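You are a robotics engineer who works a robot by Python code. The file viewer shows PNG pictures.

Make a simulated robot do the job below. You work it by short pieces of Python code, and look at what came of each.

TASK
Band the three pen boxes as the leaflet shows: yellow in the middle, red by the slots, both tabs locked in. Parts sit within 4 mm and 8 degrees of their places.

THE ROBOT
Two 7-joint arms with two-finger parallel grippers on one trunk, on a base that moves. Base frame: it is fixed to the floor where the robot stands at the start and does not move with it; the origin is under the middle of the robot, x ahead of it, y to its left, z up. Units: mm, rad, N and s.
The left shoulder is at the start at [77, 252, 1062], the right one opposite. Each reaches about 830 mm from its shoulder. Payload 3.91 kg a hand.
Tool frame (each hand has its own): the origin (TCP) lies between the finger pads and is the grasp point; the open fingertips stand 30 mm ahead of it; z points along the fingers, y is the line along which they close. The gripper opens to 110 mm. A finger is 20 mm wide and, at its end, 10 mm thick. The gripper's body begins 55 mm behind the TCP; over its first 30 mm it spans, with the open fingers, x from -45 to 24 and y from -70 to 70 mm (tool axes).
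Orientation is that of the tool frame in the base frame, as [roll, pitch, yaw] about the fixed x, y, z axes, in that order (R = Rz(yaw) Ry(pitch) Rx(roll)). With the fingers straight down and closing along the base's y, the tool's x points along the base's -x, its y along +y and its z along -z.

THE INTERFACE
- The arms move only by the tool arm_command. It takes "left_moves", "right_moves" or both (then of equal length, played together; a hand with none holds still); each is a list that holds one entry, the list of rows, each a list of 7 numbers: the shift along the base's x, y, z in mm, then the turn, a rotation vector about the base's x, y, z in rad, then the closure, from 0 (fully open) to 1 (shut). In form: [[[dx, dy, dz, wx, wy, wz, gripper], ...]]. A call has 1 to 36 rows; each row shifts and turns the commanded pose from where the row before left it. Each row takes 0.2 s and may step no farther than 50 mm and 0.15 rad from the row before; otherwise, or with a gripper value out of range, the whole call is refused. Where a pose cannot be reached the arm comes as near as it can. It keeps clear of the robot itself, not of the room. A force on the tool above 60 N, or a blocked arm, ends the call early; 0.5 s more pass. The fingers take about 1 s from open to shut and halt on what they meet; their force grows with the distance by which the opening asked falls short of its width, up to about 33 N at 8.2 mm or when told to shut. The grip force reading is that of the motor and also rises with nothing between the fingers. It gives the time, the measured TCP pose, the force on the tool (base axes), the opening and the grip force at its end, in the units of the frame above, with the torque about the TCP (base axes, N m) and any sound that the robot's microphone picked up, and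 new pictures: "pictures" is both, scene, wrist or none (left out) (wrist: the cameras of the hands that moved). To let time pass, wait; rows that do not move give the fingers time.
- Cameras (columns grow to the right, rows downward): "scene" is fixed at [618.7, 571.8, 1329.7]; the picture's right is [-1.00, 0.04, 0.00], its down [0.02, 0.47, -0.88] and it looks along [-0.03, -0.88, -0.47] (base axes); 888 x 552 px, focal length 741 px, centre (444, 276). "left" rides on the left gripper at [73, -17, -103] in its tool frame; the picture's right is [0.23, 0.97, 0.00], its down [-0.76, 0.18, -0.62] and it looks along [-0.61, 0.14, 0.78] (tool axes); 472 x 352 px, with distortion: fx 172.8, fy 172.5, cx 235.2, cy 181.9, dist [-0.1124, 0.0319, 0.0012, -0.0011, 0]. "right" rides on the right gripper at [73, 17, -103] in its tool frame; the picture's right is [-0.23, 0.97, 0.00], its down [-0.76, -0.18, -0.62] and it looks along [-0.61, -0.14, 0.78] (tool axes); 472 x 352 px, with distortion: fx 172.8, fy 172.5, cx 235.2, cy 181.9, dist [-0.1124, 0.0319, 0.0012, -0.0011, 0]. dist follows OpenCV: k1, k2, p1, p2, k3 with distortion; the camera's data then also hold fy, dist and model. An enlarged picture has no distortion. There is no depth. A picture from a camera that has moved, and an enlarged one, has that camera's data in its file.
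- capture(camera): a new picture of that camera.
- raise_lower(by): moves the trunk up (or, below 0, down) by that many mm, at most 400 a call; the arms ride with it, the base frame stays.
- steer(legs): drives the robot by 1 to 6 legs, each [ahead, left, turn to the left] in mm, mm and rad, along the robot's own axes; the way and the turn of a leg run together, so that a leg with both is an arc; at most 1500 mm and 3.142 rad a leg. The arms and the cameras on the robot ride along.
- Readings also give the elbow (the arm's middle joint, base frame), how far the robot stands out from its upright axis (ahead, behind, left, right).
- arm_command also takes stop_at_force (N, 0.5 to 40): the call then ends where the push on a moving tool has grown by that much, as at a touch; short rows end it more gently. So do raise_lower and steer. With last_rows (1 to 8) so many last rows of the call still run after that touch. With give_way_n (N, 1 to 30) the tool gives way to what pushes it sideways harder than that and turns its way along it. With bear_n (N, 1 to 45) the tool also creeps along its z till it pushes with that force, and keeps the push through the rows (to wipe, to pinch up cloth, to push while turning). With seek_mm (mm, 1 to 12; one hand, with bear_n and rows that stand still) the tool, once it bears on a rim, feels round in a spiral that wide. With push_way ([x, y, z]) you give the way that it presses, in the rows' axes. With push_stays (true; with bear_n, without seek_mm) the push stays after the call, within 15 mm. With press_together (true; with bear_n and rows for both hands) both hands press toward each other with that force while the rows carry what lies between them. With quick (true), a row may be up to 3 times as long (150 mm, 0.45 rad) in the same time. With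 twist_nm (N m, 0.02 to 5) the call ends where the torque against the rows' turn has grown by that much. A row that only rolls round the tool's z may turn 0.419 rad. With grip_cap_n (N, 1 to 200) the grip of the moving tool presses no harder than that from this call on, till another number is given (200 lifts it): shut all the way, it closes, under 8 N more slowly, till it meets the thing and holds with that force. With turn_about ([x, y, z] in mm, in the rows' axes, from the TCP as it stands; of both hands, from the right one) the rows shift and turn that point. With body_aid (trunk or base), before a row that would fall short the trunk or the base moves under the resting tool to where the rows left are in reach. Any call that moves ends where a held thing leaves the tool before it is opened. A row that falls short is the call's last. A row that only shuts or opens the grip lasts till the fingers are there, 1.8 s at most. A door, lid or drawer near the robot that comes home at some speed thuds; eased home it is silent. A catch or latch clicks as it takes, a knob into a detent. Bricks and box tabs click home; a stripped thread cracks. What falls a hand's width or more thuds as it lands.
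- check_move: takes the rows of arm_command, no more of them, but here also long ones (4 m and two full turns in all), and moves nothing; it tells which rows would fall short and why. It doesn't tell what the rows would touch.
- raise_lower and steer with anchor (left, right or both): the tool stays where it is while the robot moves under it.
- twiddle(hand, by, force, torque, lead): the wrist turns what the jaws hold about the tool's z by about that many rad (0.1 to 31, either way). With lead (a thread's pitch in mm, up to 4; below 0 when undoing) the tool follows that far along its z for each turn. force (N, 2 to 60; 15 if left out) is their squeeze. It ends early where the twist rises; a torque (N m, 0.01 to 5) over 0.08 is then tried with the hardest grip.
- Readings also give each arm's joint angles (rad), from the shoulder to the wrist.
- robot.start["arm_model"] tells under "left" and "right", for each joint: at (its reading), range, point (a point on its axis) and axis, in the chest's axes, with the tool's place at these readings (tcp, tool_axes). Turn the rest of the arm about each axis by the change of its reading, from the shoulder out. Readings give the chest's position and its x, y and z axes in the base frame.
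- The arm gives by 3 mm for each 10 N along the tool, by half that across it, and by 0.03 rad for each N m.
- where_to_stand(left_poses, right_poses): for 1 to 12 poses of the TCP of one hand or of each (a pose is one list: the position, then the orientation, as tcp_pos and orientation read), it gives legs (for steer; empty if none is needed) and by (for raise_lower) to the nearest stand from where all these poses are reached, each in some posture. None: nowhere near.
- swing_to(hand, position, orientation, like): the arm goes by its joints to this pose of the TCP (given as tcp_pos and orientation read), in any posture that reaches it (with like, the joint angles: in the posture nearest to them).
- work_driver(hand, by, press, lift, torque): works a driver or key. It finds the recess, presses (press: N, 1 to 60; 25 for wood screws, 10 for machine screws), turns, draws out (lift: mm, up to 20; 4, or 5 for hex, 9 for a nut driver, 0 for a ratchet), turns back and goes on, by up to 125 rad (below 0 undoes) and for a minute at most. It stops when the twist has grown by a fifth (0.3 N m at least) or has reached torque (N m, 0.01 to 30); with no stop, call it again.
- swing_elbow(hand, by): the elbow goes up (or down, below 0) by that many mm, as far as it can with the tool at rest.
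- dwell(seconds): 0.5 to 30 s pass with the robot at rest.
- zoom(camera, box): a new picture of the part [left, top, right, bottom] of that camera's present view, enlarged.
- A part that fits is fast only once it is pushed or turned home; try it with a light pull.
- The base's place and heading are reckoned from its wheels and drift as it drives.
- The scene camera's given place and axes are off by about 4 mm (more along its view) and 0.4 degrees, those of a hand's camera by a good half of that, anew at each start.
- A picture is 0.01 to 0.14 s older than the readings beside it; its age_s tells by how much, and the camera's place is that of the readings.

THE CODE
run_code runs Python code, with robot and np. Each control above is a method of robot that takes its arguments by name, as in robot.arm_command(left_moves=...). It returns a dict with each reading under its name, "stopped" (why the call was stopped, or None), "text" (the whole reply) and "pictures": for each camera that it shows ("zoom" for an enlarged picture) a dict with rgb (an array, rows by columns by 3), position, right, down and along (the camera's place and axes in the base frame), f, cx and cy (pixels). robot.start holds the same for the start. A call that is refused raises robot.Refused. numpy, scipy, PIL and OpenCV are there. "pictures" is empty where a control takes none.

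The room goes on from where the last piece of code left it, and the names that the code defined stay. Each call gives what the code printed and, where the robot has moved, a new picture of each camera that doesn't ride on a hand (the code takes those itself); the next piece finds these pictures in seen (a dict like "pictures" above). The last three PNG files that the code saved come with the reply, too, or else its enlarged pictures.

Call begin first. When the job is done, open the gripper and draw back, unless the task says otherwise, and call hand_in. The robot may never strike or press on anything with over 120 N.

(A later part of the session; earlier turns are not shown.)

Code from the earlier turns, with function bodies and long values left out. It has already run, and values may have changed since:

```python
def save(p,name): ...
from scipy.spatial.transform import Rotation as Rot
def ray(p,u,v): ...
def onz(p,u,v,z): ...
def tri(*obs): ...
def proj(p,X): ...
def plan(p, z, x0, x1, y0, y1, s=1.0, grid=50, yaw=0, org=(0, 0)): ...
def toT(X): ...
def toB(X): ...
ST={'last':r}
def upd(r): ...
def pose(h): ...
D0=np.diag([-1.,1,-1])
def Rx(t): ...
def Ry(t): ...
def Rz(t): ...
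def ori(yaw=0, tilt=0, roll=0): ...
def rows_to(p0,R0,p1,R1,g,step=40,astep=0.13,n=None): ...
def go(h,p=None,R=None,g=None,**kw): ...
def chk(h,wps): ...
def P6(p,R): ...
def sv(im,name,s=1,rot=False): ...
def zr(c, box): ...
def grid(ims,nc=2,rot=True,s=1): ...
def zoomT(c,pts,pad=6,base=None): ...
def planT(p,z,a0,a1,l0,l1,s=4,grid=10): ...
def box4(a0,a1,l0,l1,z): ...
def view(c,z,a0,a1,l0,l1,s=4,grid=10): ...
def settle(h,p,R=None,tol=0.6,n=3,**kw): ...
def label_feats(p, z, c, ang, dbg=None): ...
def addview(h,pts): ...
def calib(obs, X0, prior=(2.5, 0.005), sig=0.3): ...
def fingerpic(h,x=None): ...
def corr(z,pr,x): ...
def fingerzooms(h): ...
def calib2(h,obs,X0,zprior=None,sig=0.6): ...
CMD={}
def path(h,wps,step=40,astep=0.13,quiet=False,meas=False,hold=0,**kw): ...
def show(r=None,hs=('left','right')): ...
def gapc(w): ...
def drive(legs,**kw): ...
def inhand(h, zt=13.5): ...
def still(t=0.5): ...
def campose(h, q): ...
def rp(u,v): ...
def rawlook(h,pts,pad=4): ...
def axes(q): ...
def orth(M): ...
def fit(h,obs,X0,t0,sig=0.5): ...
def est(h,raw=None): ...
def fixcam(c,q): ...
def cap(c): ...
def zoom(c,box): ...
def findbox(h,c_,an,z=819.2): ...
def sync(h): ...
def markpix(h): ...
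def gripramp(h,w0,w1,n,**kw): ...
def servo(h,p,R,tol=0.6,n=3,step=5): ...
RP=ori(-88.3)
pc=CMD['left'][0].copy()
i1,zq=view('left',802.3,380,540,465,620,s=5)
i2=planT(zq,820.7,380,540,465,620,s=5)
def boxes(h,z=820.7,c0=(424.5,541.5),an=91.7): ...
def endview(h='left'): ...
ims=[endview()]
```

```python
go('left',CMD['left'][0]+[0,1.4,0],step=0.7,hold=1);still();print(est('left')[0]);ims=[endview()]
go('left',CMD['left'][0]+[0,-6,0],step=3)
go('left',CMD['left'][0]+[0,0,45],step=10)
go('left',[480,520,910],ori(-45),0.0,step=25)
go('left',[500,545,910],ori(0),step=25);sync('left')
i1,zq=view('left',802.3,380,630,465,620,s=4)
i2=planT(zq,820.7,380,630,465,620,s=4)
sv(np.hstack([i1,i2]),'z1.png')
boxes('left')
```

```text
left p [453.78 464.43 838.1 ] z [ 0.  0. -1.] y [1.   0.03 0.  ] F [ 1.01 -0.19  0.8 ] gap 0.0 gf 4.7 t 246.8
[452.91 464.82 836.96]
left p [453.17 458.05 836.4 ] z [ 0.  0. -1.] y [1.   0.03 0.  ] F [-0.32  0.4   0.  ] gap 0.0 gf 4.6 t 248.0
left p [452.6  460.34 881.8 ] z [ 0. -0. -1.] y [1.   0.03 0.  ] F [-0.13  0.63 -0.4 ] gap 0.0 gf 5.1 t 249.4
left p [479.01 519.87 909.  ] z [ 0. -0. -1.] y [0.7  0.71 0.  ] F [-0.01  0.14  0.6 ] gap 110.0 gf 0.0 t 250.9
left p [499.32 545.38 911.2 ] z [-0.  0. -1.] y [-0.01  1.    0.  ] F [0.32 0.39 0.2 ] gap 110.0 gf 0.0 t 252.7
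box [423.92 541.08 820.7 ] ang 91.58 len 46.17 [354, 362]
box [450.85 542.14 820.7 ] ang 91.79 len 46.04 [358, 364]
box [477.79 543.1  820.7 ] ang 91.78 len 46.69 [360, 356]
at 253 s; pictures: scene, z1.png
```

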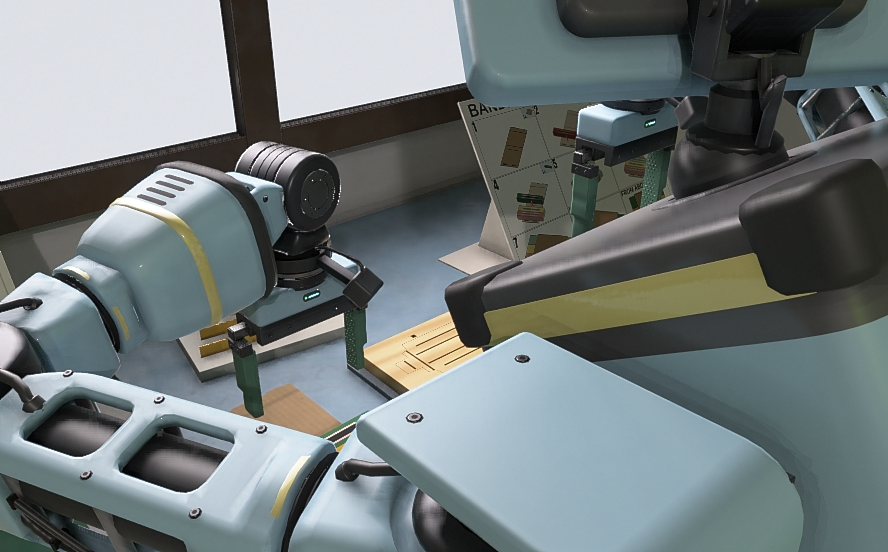

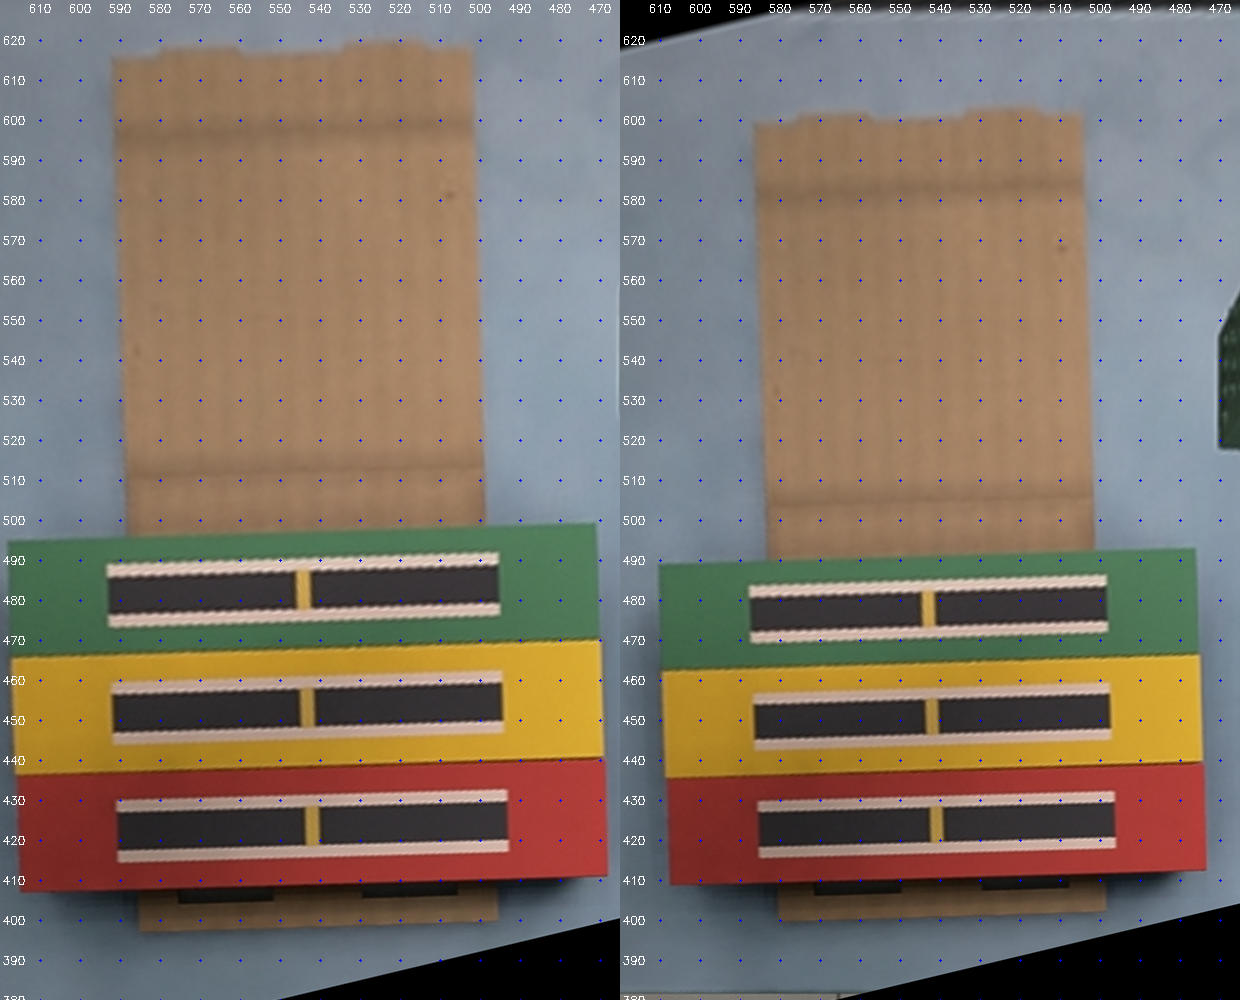

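```python
CY=1.9;O=np.array([491.5,543.2,801.5])
def CF():
    return Rz(CY)
def C(u,w,z): return O+CF()@np.array([u,w,z],float)
def lidpose(th,r=90,lift=0):
    # tool holding the flat wall+lid by its edges at radius r, turned up by th
    M=CF()@Ry(-th);return O+M@np.array([r,0,29.3+lift]),M@D0
chk('left',[lidpose(0,lift=20),lidpose(0),lidpose(20),lidpose(40),lidpose(50),lidpose(60),lidpose(70)])
chk('right',[([480,300,1000],ori(45,20)),([520,380,910],ori(90,60))])
```

```text
every row is in reach
right hand would fall short: row 2 (row 2: joint 7 at its end (1 is at the shoulder); short by 66.0 mm and 0.559 rad; another posture of the arm reaches the last pose; with body_aid the robot looks for a place from which the rows are in reach)
at 253 s; pictures: scene
```

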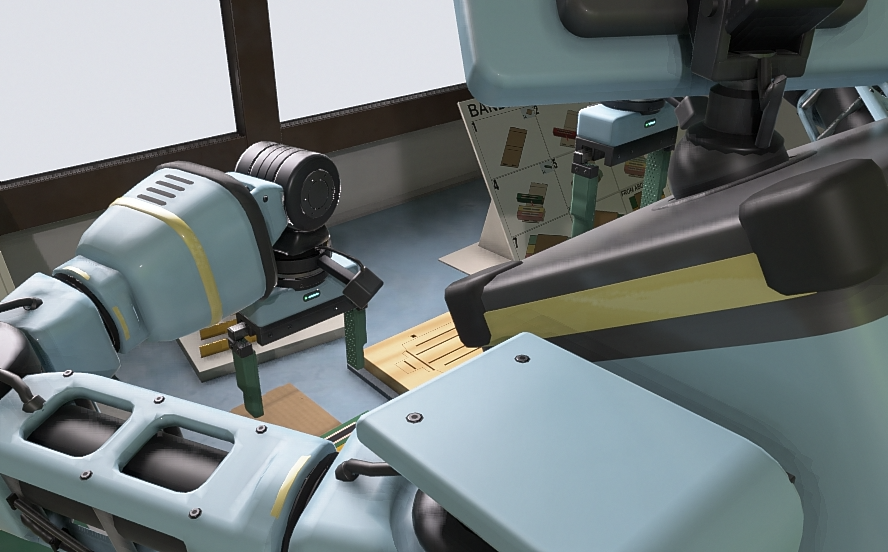

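```python
wp=[([440,300,980],ori(-45,-10)),([480,370,930],ori(-90,-40)),([495,400,885],ori(-90,-72))]
chk('right',wp)
path('right',wp,step=30);print(toT(ST['last']['right_elbow']))
p,R=lidpose(0,lift=25)
go('left',p,R,step=20);servo('left',p,R)
sv(grid([cap('left')['rgb'][::-1,::-1],cap('right')['rgb']],rot=False),'z1.png',2)
```

```text
every row is in reach
right p [495.67 399.14 885.3 ] z [-0.    0.95 -0.31] y [ 1.  0. -0.] F [-0.54  0.45 -0.1 ] gap 110.1 gf 0.1 t 257.7
[324.37 -39.8  948.  ]
left p [582.48 546.28 854.4 ] z [-0.  0. -1.] y [-0.03  1.    0.  ] F [ 0.27 -0.61  0.7 ] gap 110.0 gf 0.0 t 259.1
servo left [579.68 544.61 856.28] err [-1.77 -1.58  0.48] [ 0.05 -0.11  0.04]
at 262 s; pictures: scene, z1.png
```

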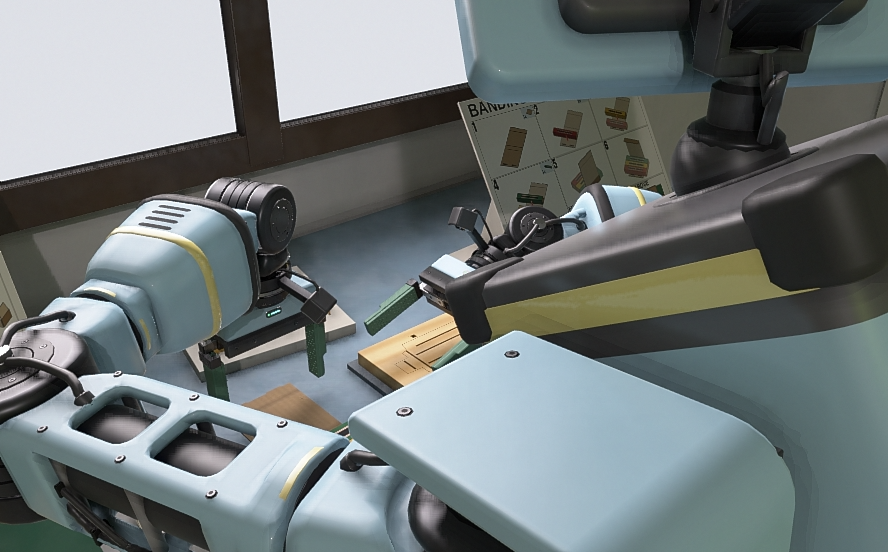

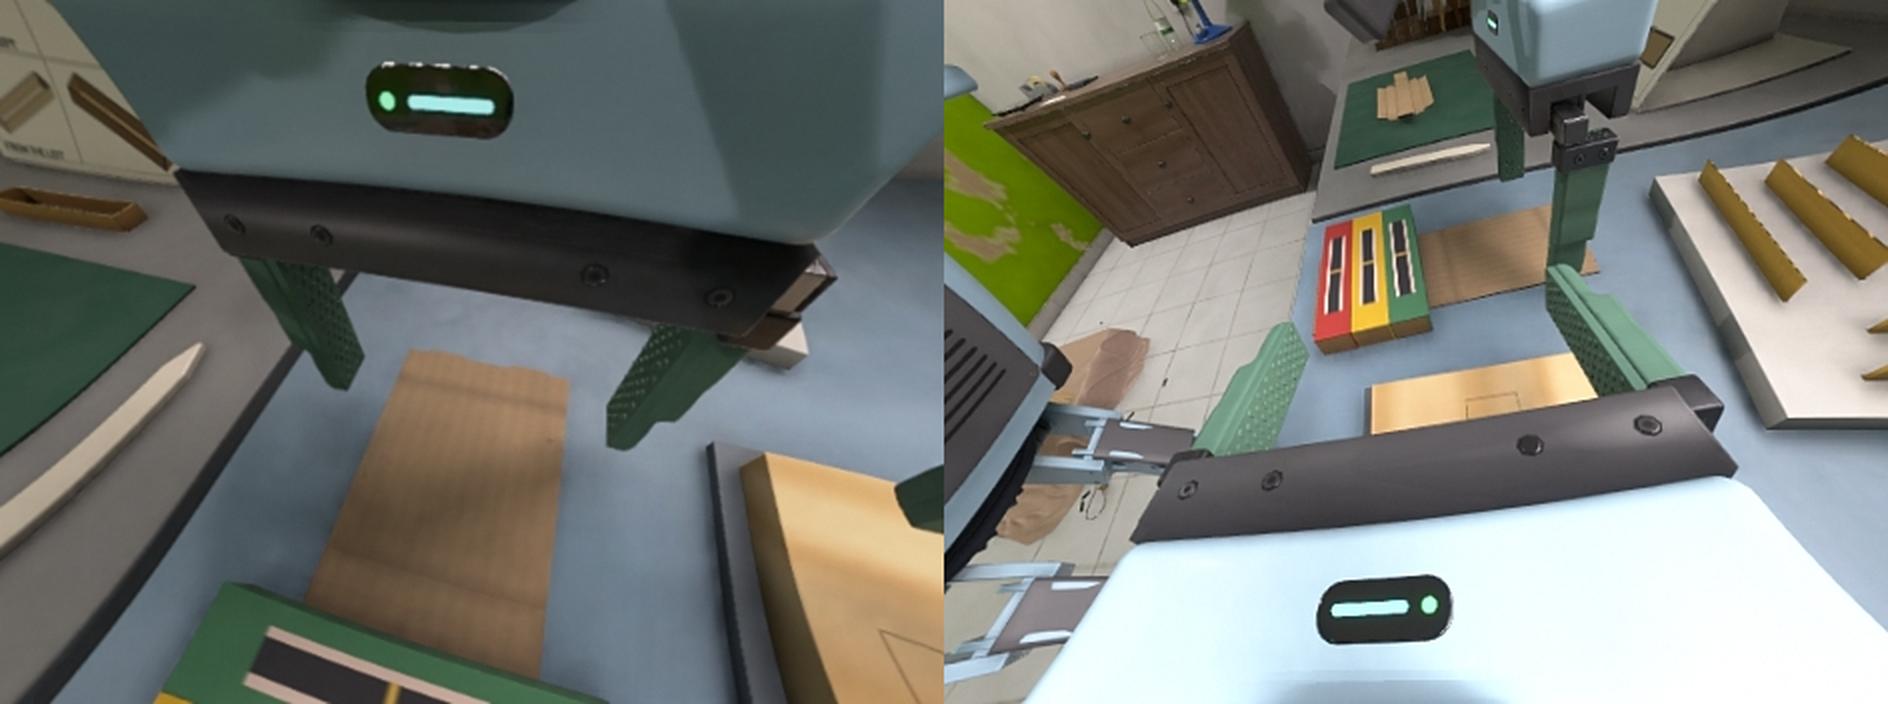

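```python
def both(name='z1.png',s=2):
    sv(grid([cap('left')['rgb'][::-1,::-1],cap('right')['rgb']],rot=False),name,s)
pc=CMD['left'][0].copy()
go('left',pc+[1.2,1.2,-19],None,gapc(100),step=5,hold=2)
r=go('left',CMD['left'][0]+[0,0,-10],step=0.8,stop_at_force=3)
r=still();show(r,('left',));print(toT(r['left_wrist_torque']),est('left')[0])
i1,zq=view('left',801.5,540,630,480,615,s=8);sv(i1,'z1.png')
```

```text
left p [581.14 545.44 838.3 ] z [ 0.  0. -1.] y [-0.03  1.    0.  ] F [ 0.22 -0.05 -0.6 ] gap 100.0 gf 0.0 t 263.7
left p [580.57 544.75 830.5 ] z [ 0. -0. -1.] y [-0.03  1.   -0.  ] F [-0.16  0.91  0.9 ] gap 100.0 gf 0.1 t 266.6
    ["stopped in row 12 (left hand): the force on the tool changed by as much as was asked; the commanded pose now lies on the row's line, as far along as the tool got"]
left p [580.57 544.75 830.5 ] z [ 0.  0. -1.] y [-0.03  1.    0.  ] F [0.64 0.77 0.  ] gap 100.0 gf 0.0 t 267.1
[-0.05  0.03 -0.02] [580.65 544.73 830.07]
at 267 s; pictures: scene, z1.png
```

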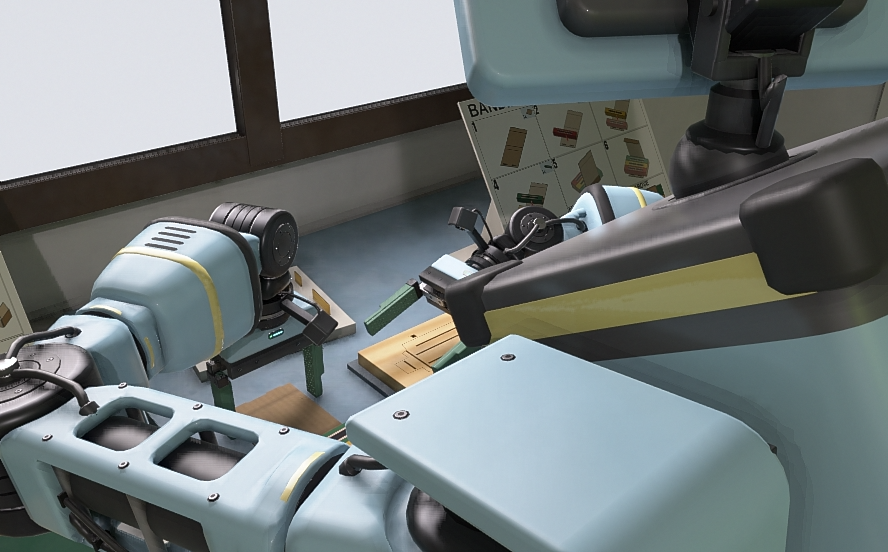

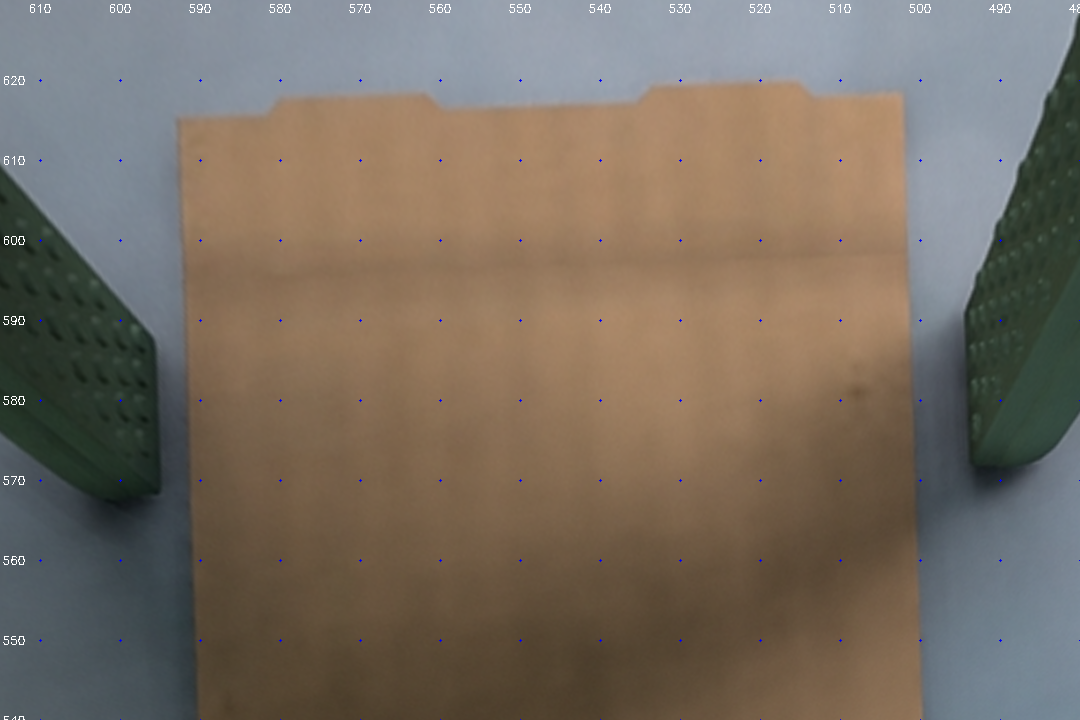

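```python
pc=CMD['left'][0].copy()
path('left',[(pc+[0,0,0.8],),(pc+[0,1.7,0.8],),(pc+[0,1.7,-0.5],)],step=1,hold=2)
r=still();show(r,('left',));print(toT(r['left_wrist_torque']))
r=gripramp('left',100,84,10,grip_cap_n=14)
r=still(1);show(r,('left',));print(toT(r['left_wrist_torque']),est('left')[0])
i1,zq=view('left',801.5,540,630,480,615,s=8);sv(i1,'z1.png')
```

```text
left p [580.47 545.73 830.3 ] z [ 0.  0. -1.] y [-0.03  1.    0.  ] F [ 0.63 -0.65  0.7 ] gap 100.0 gf 0.0 t 268.5
left p [580.47 545.73 830.3 ] z [ 0.  0. -1.] y [-0.03  1.    0.  ] F [-0.18  0.41  0.  ] gap 100.0 gf 0.0 t 269.0
[0.03 0.02 0.  ]
left p [580.47 545.73 830.3 ] z [ 0.  0. -1.] y [-0.03  1.    0.  ] F [0.11 0.29 0.  ] gap 88.9 gf 11.9 t 271.8
left p [580.47 545.73 830.3 ] z [ 0.  0. -1.] y [-0.03  1.    0.  ] F [ 0.86 -0.06  0.1 ] gap 88.9 gf 11.9 t 272.8
[ 0.01  0.01 -0.01] [581.23 547.1  830.43]
at 273 s; pictures: scene, z1.png
```

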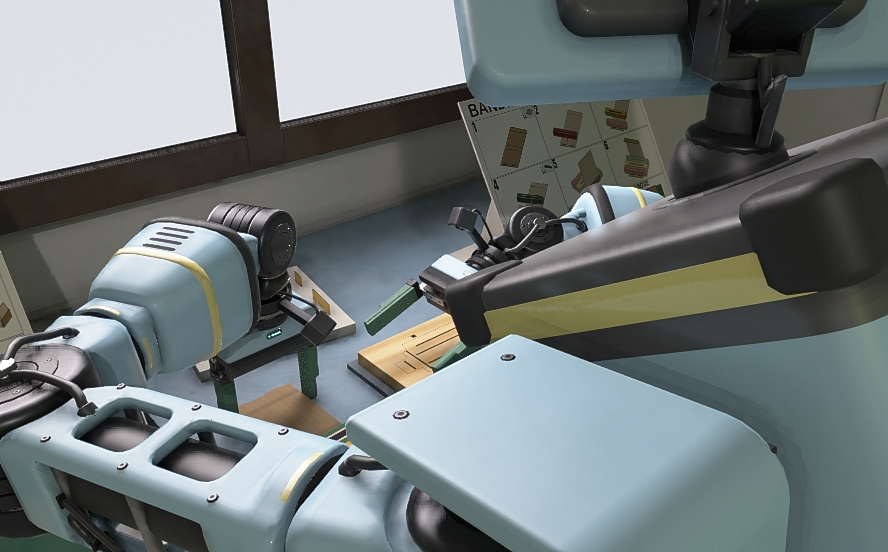

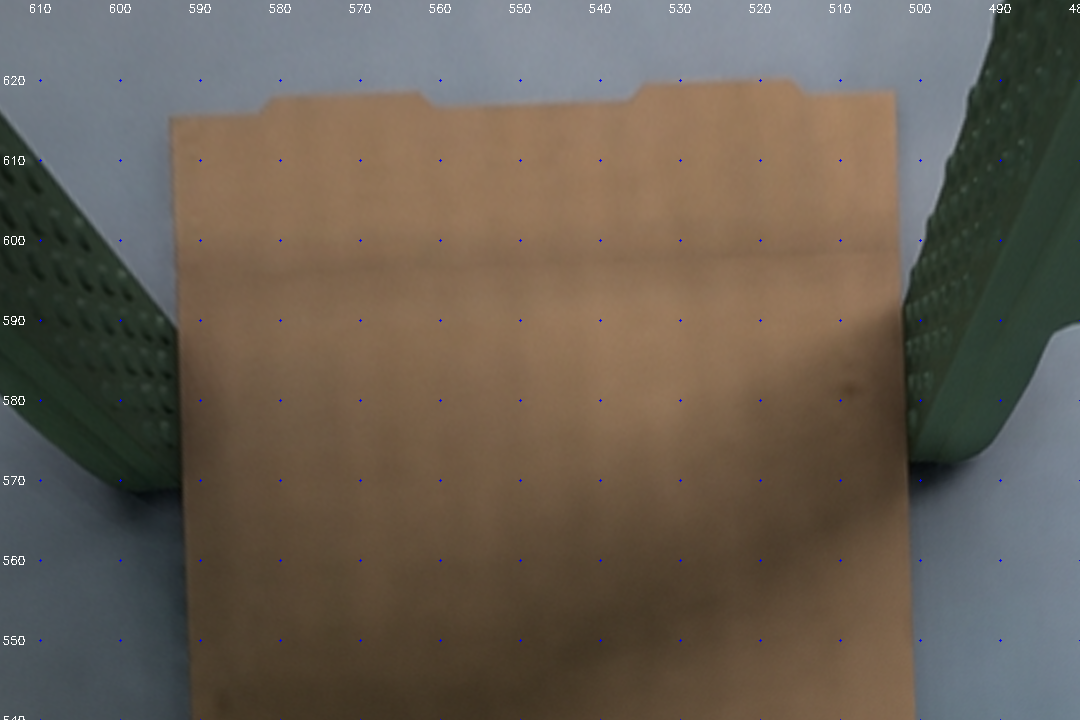

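```python
def arc(h,cen,deg,dstep=2.0,axis=None,**kw):
    ax=-(CF()@np.array([0,1.,0])) if axis is None else axis
    p,R=CMD[h];n=max(1,int(np.ceil(abs(deg)/dstep)));wps=[]
    for k in range(1,n+1):
        M=Rot.from_rotvec(ax*np.radians(deg)*k/n).as_matrix();wps.append((cen+M@(p-cen),M@R))
    return path(h,wps,**kw)
def side(name='z2.png',pts=None):
    z=zoomT('right',pts if pts is not None else [[390,475,800],[625,500,800],[390,610,820],[600,590,900]],pad=4)
    sv(z,name,2);return z
arc('left',C(0,0,0),12,hold=1);still()
both();side()
```

```text
left p [575.06 545.93 848.1 ] z [ 0.21  0.01 -0.98] y [-0.03  1.   -0.  ] F [0.25 0.31 0.3 ] gap 88.9 gf 11.6 t 274.4
at 275 s; pictures: scene, z1.png, z2.png
```

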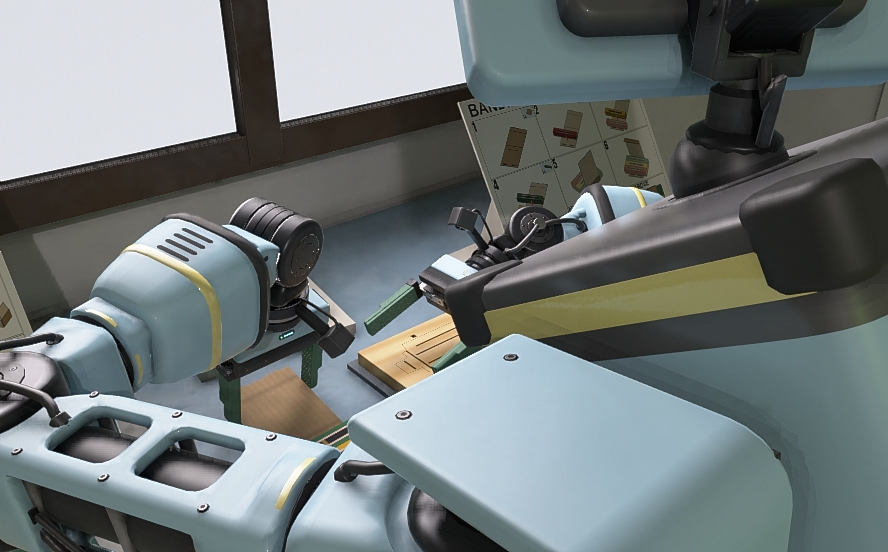

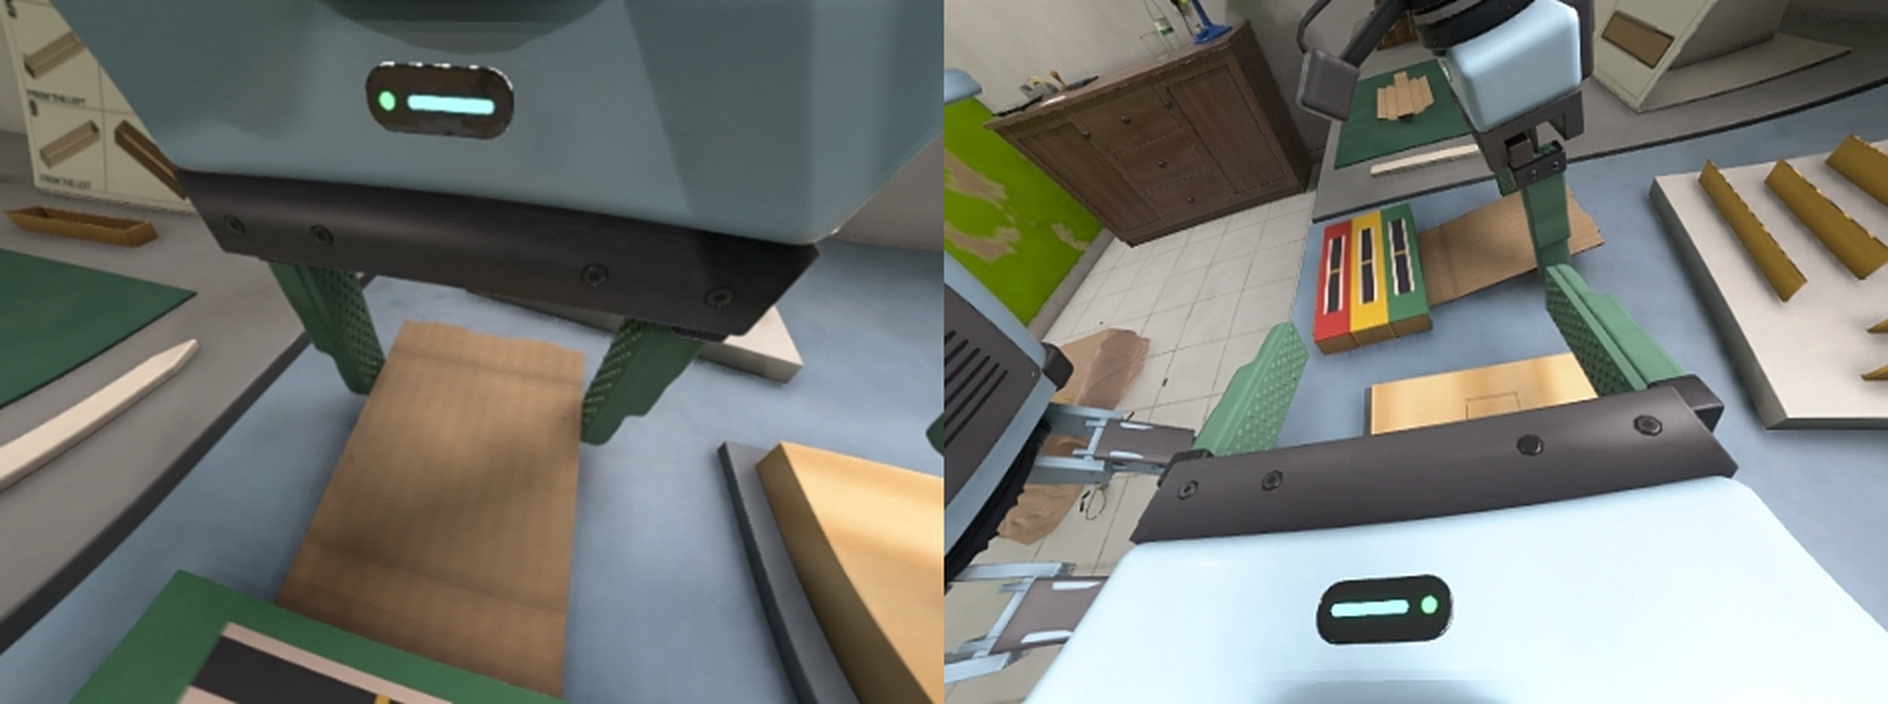

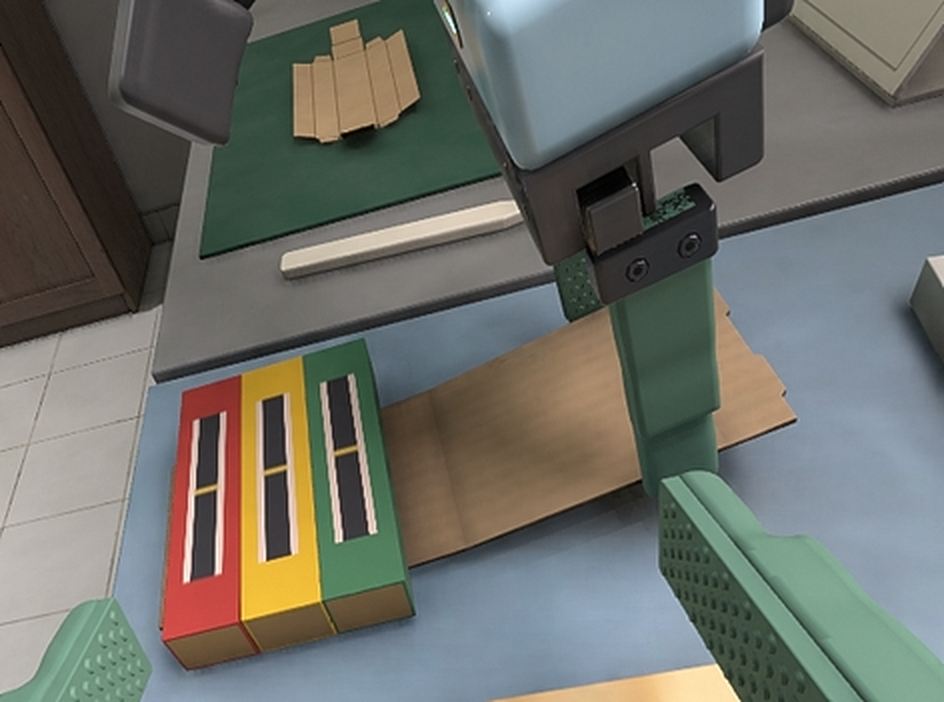

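```python
boxes('right')
arc('left',C(0,0,0),16,hold=1);still()
boxes('right')
both();side()
```

```text
box [424.16 541.55 820.7 ] ang 91.72 len 46.38 [351, 353]
box [451.1  543.48 820.7 ] ang 91.86 len 46.25 [360, 364]
box [478.02 545.44 820.7 ] ang 91.84 len 47.25 [368, 381]
left p [558.26 546.33 868.6 ] z [ 0.47  0.02 -0.88] y [-0.04  1.    0.  ] F [ 0.13  0.15 -1.2 ] gap 88.9 gf 11.8 t 276.8
box [421.02 542.48 820.7 ] ang 91.62 len 46.64 [356, 361]
box [447.59 546.02 820.7 ] ang 91.77 len 46.86 [364, 375]
box [474.52 549.6  820.7 ] ang 91.80 len 48.23 [387, 411]
at 277 s; pictures: scene, z1.png, z2.png
```

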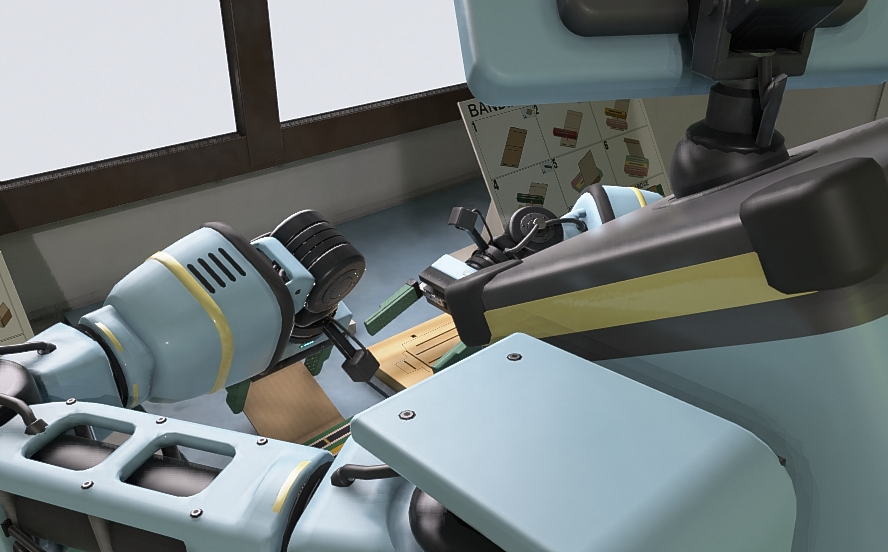

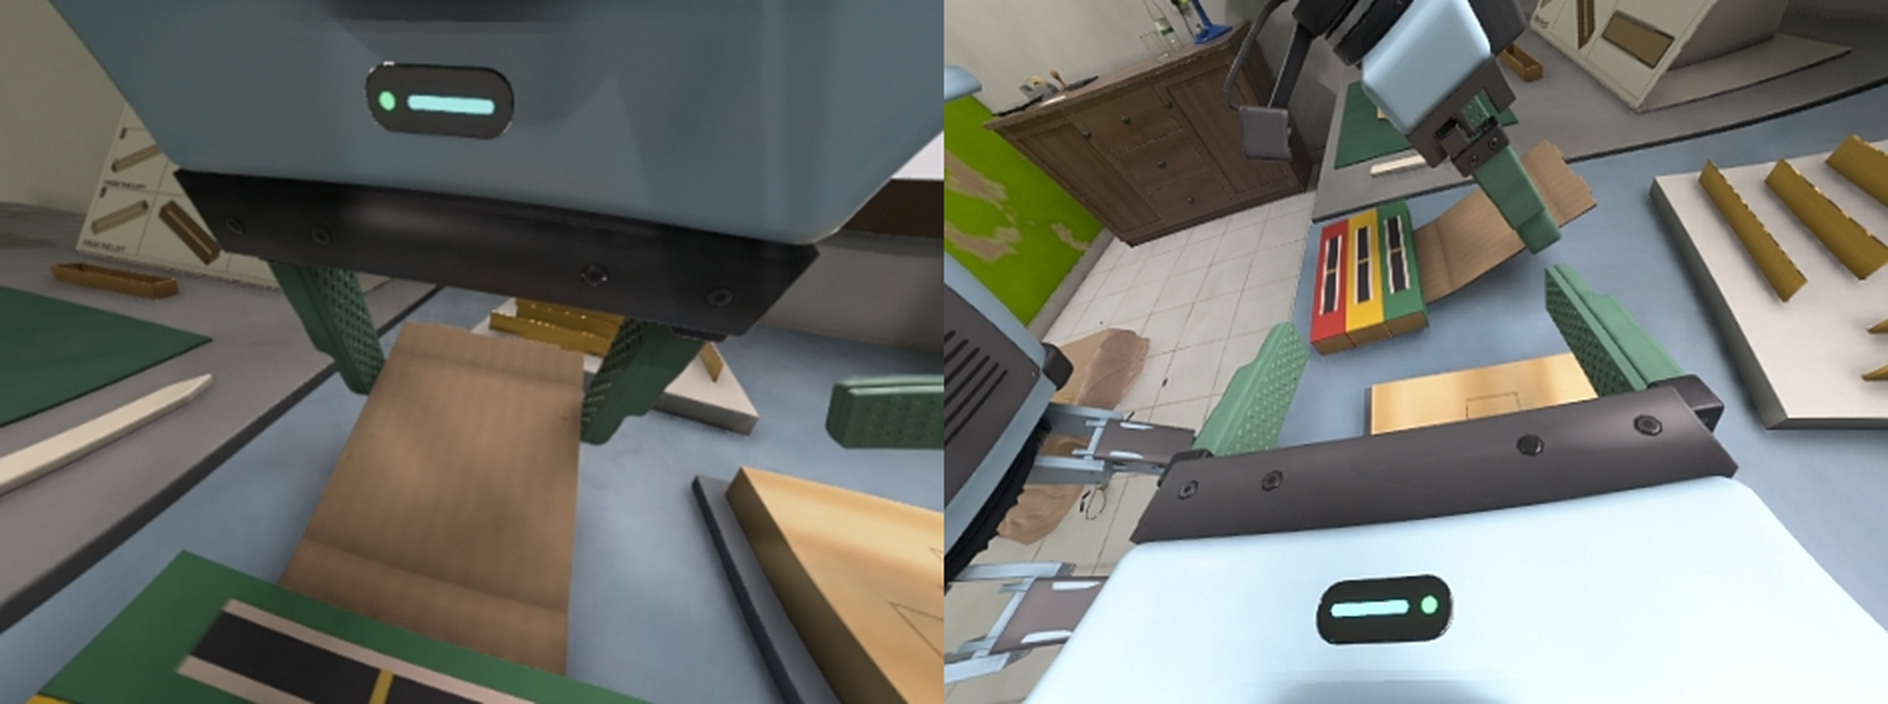

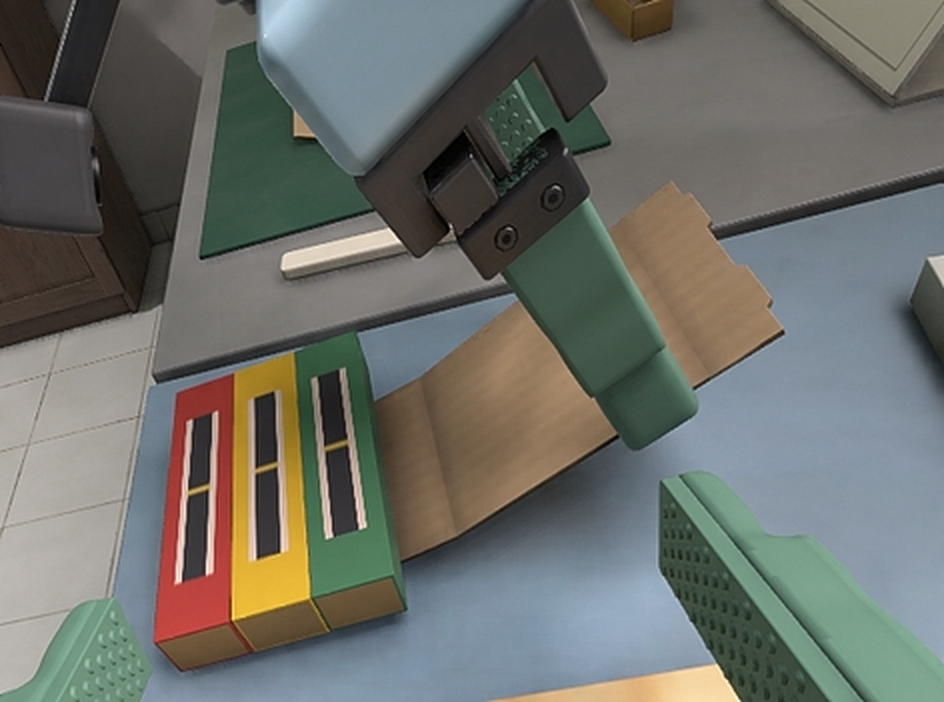

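```python
ql=cap('left');qr=cap('right')
X,e=tri((ql,*rp(742,468)),(qr,(1570-944)/2,353/2));print(toT(X),e)
for z in (822,826,830): print(z,toT(onz(qr,(1372-944)/2,385/2,z)),toT(onz(qr,(1570-944)/2,353/2,z)),toT(onz(ql,*rp(742,468),z)))
arc('left',C(0,0,0),-24,hold=1);still()
boxes('right')
both()
```

```text
[571.92 426.83 830.3 ] [5.83, 5.83]
822 [455.76 429.47 822.  ] [569.51 427.39 822.  ] [591.81 417.51 822.  ]
826 [457.09 426.99 826.  ] [568.13 424.96 826.  ] [586.29 421.72 826.  ]
830 [458.42 424.51 830.  ] [566.76 422.53 830.  ] [580.76 425.93 830.  ]
left p [577.97 546.63 836.  ] z [ 0.07  0.   -1.  ] y [-0.04  1.   -0.  ] F [-0.56 -0.05 -0.3 ] gap 88.9 gf 11.7 t 280.1
box [424.09 542.06 820.7 ] ang 91.61 len 46.39 [346, 351]
box [451.04 543.82 820.7 ] ang 91.80 len 46.23 [352, 358]
box [477.94 545.42 820.7 ] ang 91.76 len 47.25 [367, 380]
at 281 s; pictures: scene, z1.png
```

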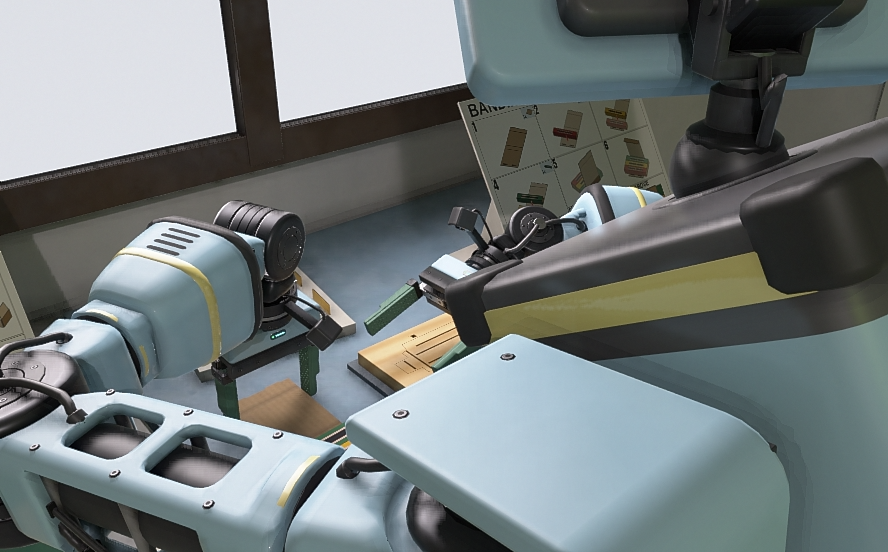

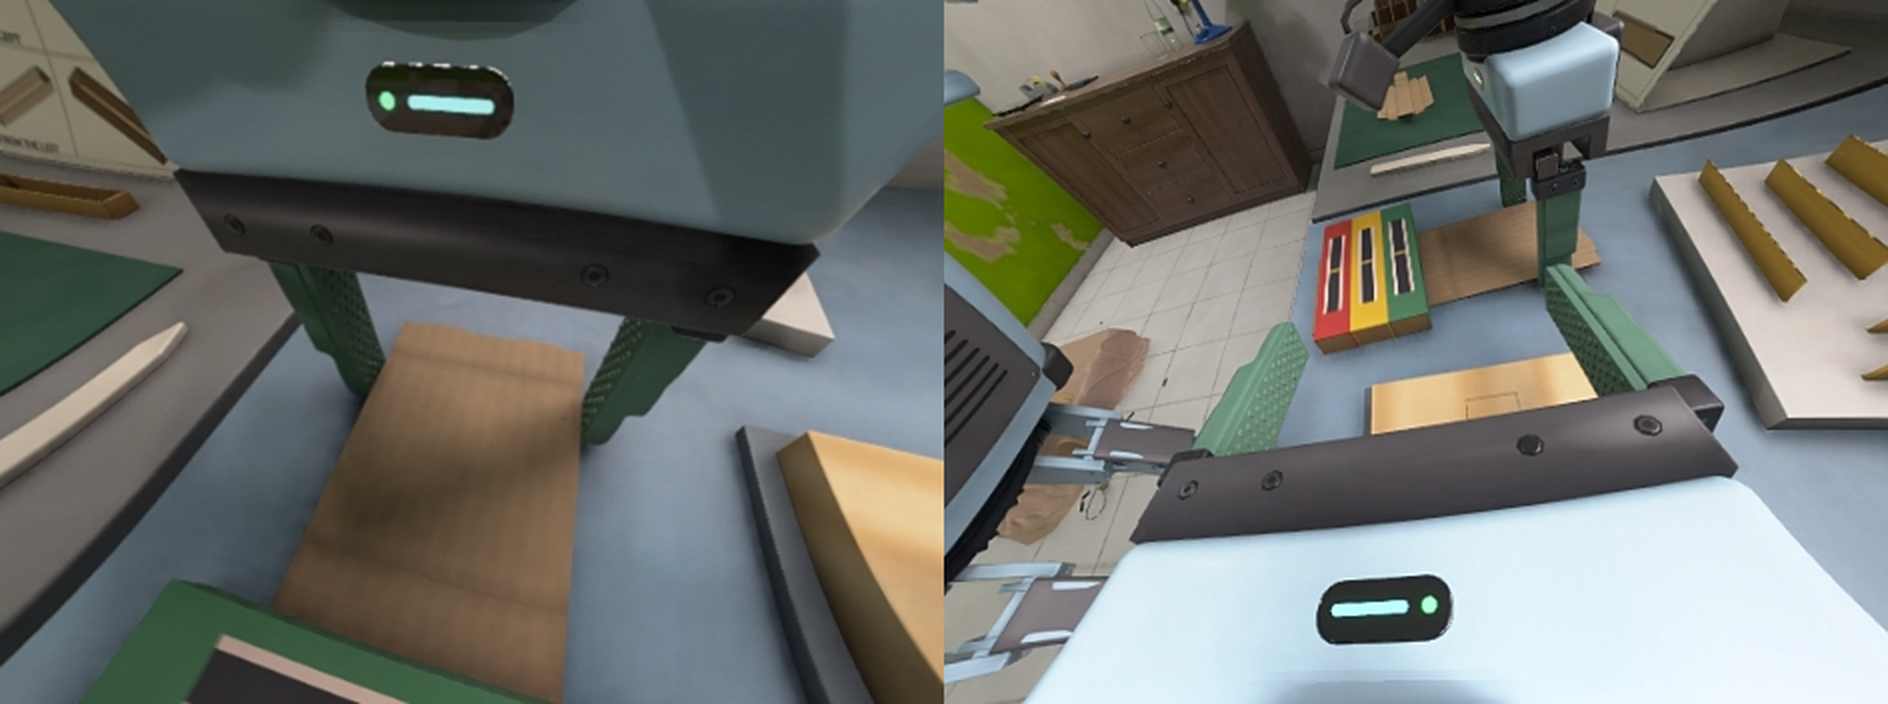

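```python
RH=Rz(CY)@ori(-90,-55)
con=np.array([476.5,505,820.7])
ph=con-30*RH[:,2]+10*RH[:,0];print(ph)
go('right',None,None,1.0,hold=8)
wp=[(ph+[0,-50,35],RH),(ph+[0,0,15],RH)]
chk('right',wp)
chk('left',[lidpose(t) for t in (20,30,40,50,60,70,80,90,95)])
path('right',wp,step=15);servo('right',ph+[0,0,10],RH)
both()
```

```text
[477.12 486.17 846.1 ]
right p [495.47 399.05 885.2 ] z [-0.    0.95 -0.31] y [ 1.  0. -0.] F [ 0.4  -0.46 -0.2 ] gap 0.0 gf 21.5 t 286.8
every row is in reach
every row is in reach
right p [476.89 484.37 861.  ] z [-0.03  0.82 -0.57] y [ 1.    0.03 -0.  ] F [ 0.27  0.17 -0.2 ] gap 0.0 gf 21.5 t 288.8
servo right [476.93 486.37 855.94] err [-0.19  0.2  -0.16] [-0.42 -0.01 -0.06]
at 293 s; pictures: scene, z1.png
```

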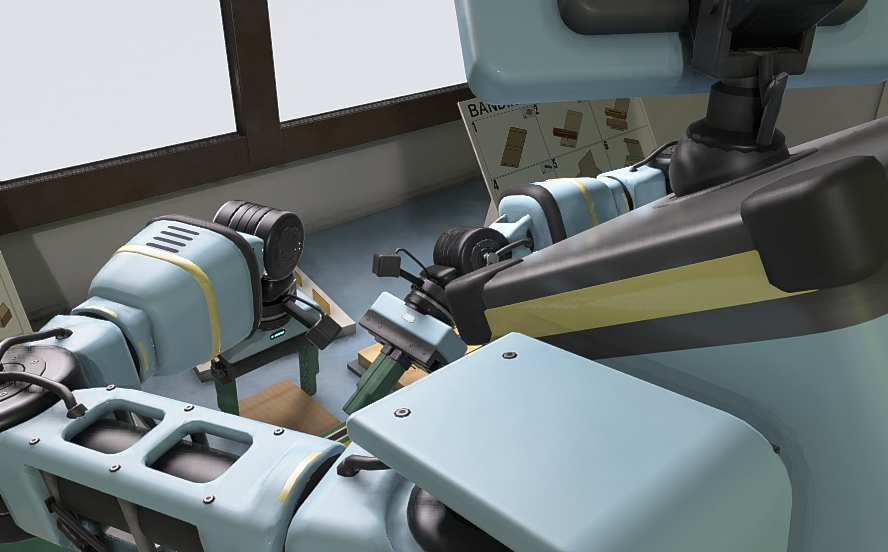

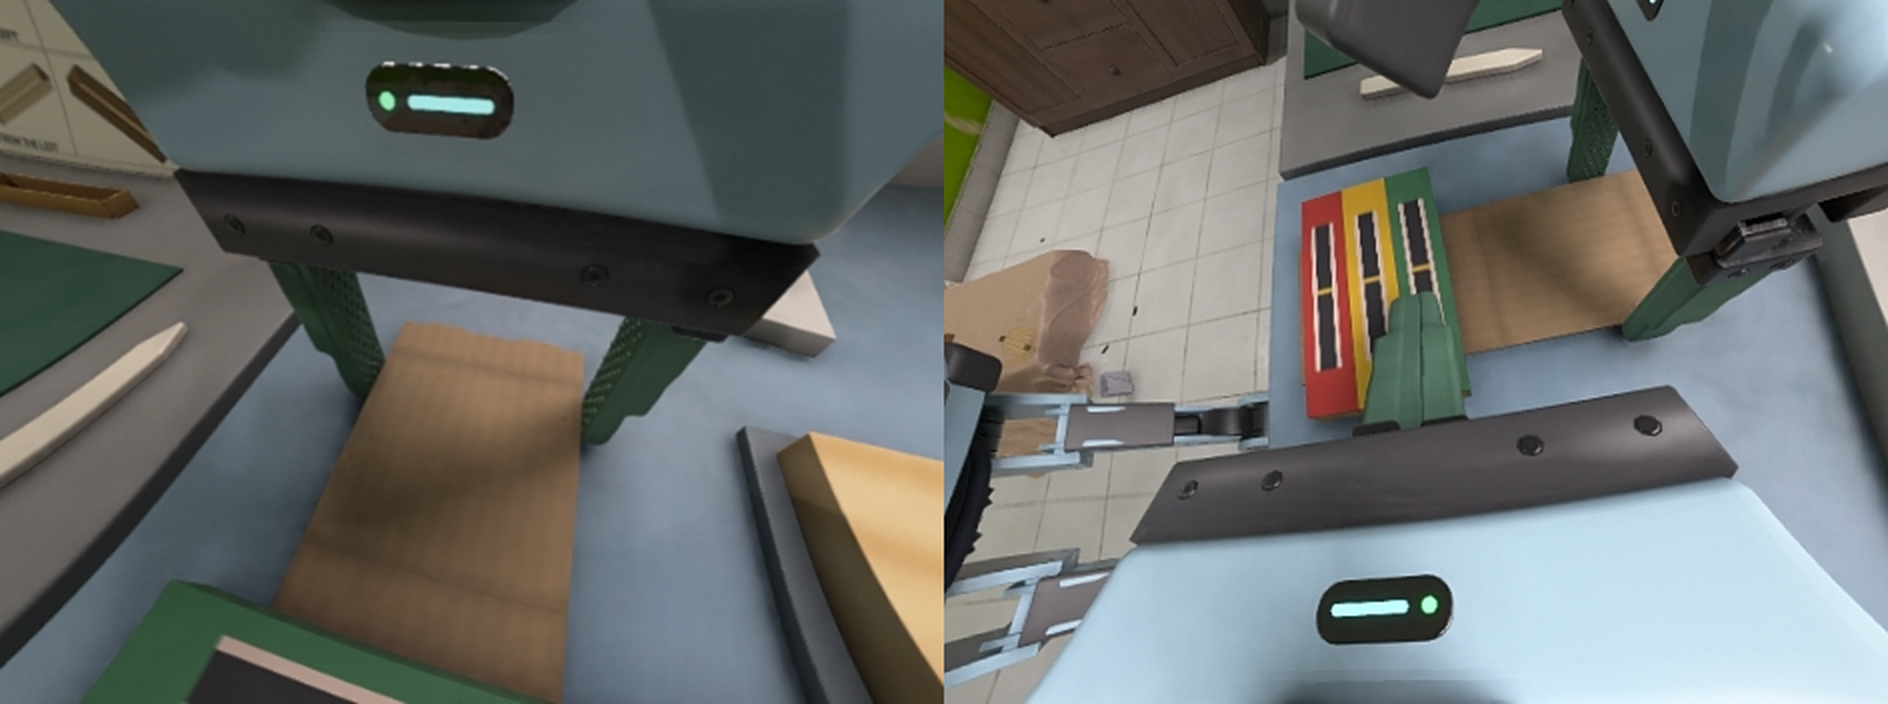

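```python
r=go('right',CMD['right'][0]+[0,0,-14],step=1,stop_at_force=1.5)
r=upd(robot.arm_command(right_moves=[[[0,0,0,0,0,0,1.0]]*6],bear_n=3,push_way=[0,0,-1],push_stays=True));show(r)
r=still(1);show(r)
CMD['right']=pose('right')
def arcwps(h,cen,degs):
    ax=-(CF()@np.array([0,1.,0]));p,R=CMD[h];o=[]
    for d in degs:
        M=Rot.from_rotvec(ax*np.radians(d)).as_matrix();o.append((cen+M@(p-cen),M@R))
    return o
chk('left',arcwps('left',C(0,0,0),range(6,92,5)))
both()
```

```text
right p [475.93 486.34 845.1 ] z [-0.03  0.82 -0.58] y [ 1.    0.03 -0.  ] F [-0.42 -0.04  0.2 ] gap 0.0 gf 21.0 t 295.8
    ["stopped in row 13 (right hand): the force on the tool changed by as much as was asked; the commanded pose now lies on the row's line, as far along as the tool got"]
left p [578.38 546.81 836.  ] z [ 0.07  0.   -1.  ] y [-0.03  1.    0.  ] F [ 0.49  0.12 -0.3 ] gap 88.9 gf 11.7 t 297.1
right p [476.12 486.57 844.9 ] z [-0.03  0.82 -0.58] y [ 1.    0.03 -0.  ] F [-0.02 -0.5   2.8 ] gap 0.0 gf 21.0 t 297.1
left p [578.38 546.81 836.  ] z [ 0.07  0.   -1.  ] y [-0.03  1.    0.  ] F [-0.74 -0.43  0.8 ] gap 88.9 gf 11.2 t 298.1
right p [476.12 486.57 844.9 ] z [-0.03  0.82 -0.58] y [ 1.    0.03 -0.  ] F [-0.01  0.14  2.4 ] gap 0.0 gf 21.5 t 298.1
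every row is in reach
at 298 s; pictures: scene, z1.png
```

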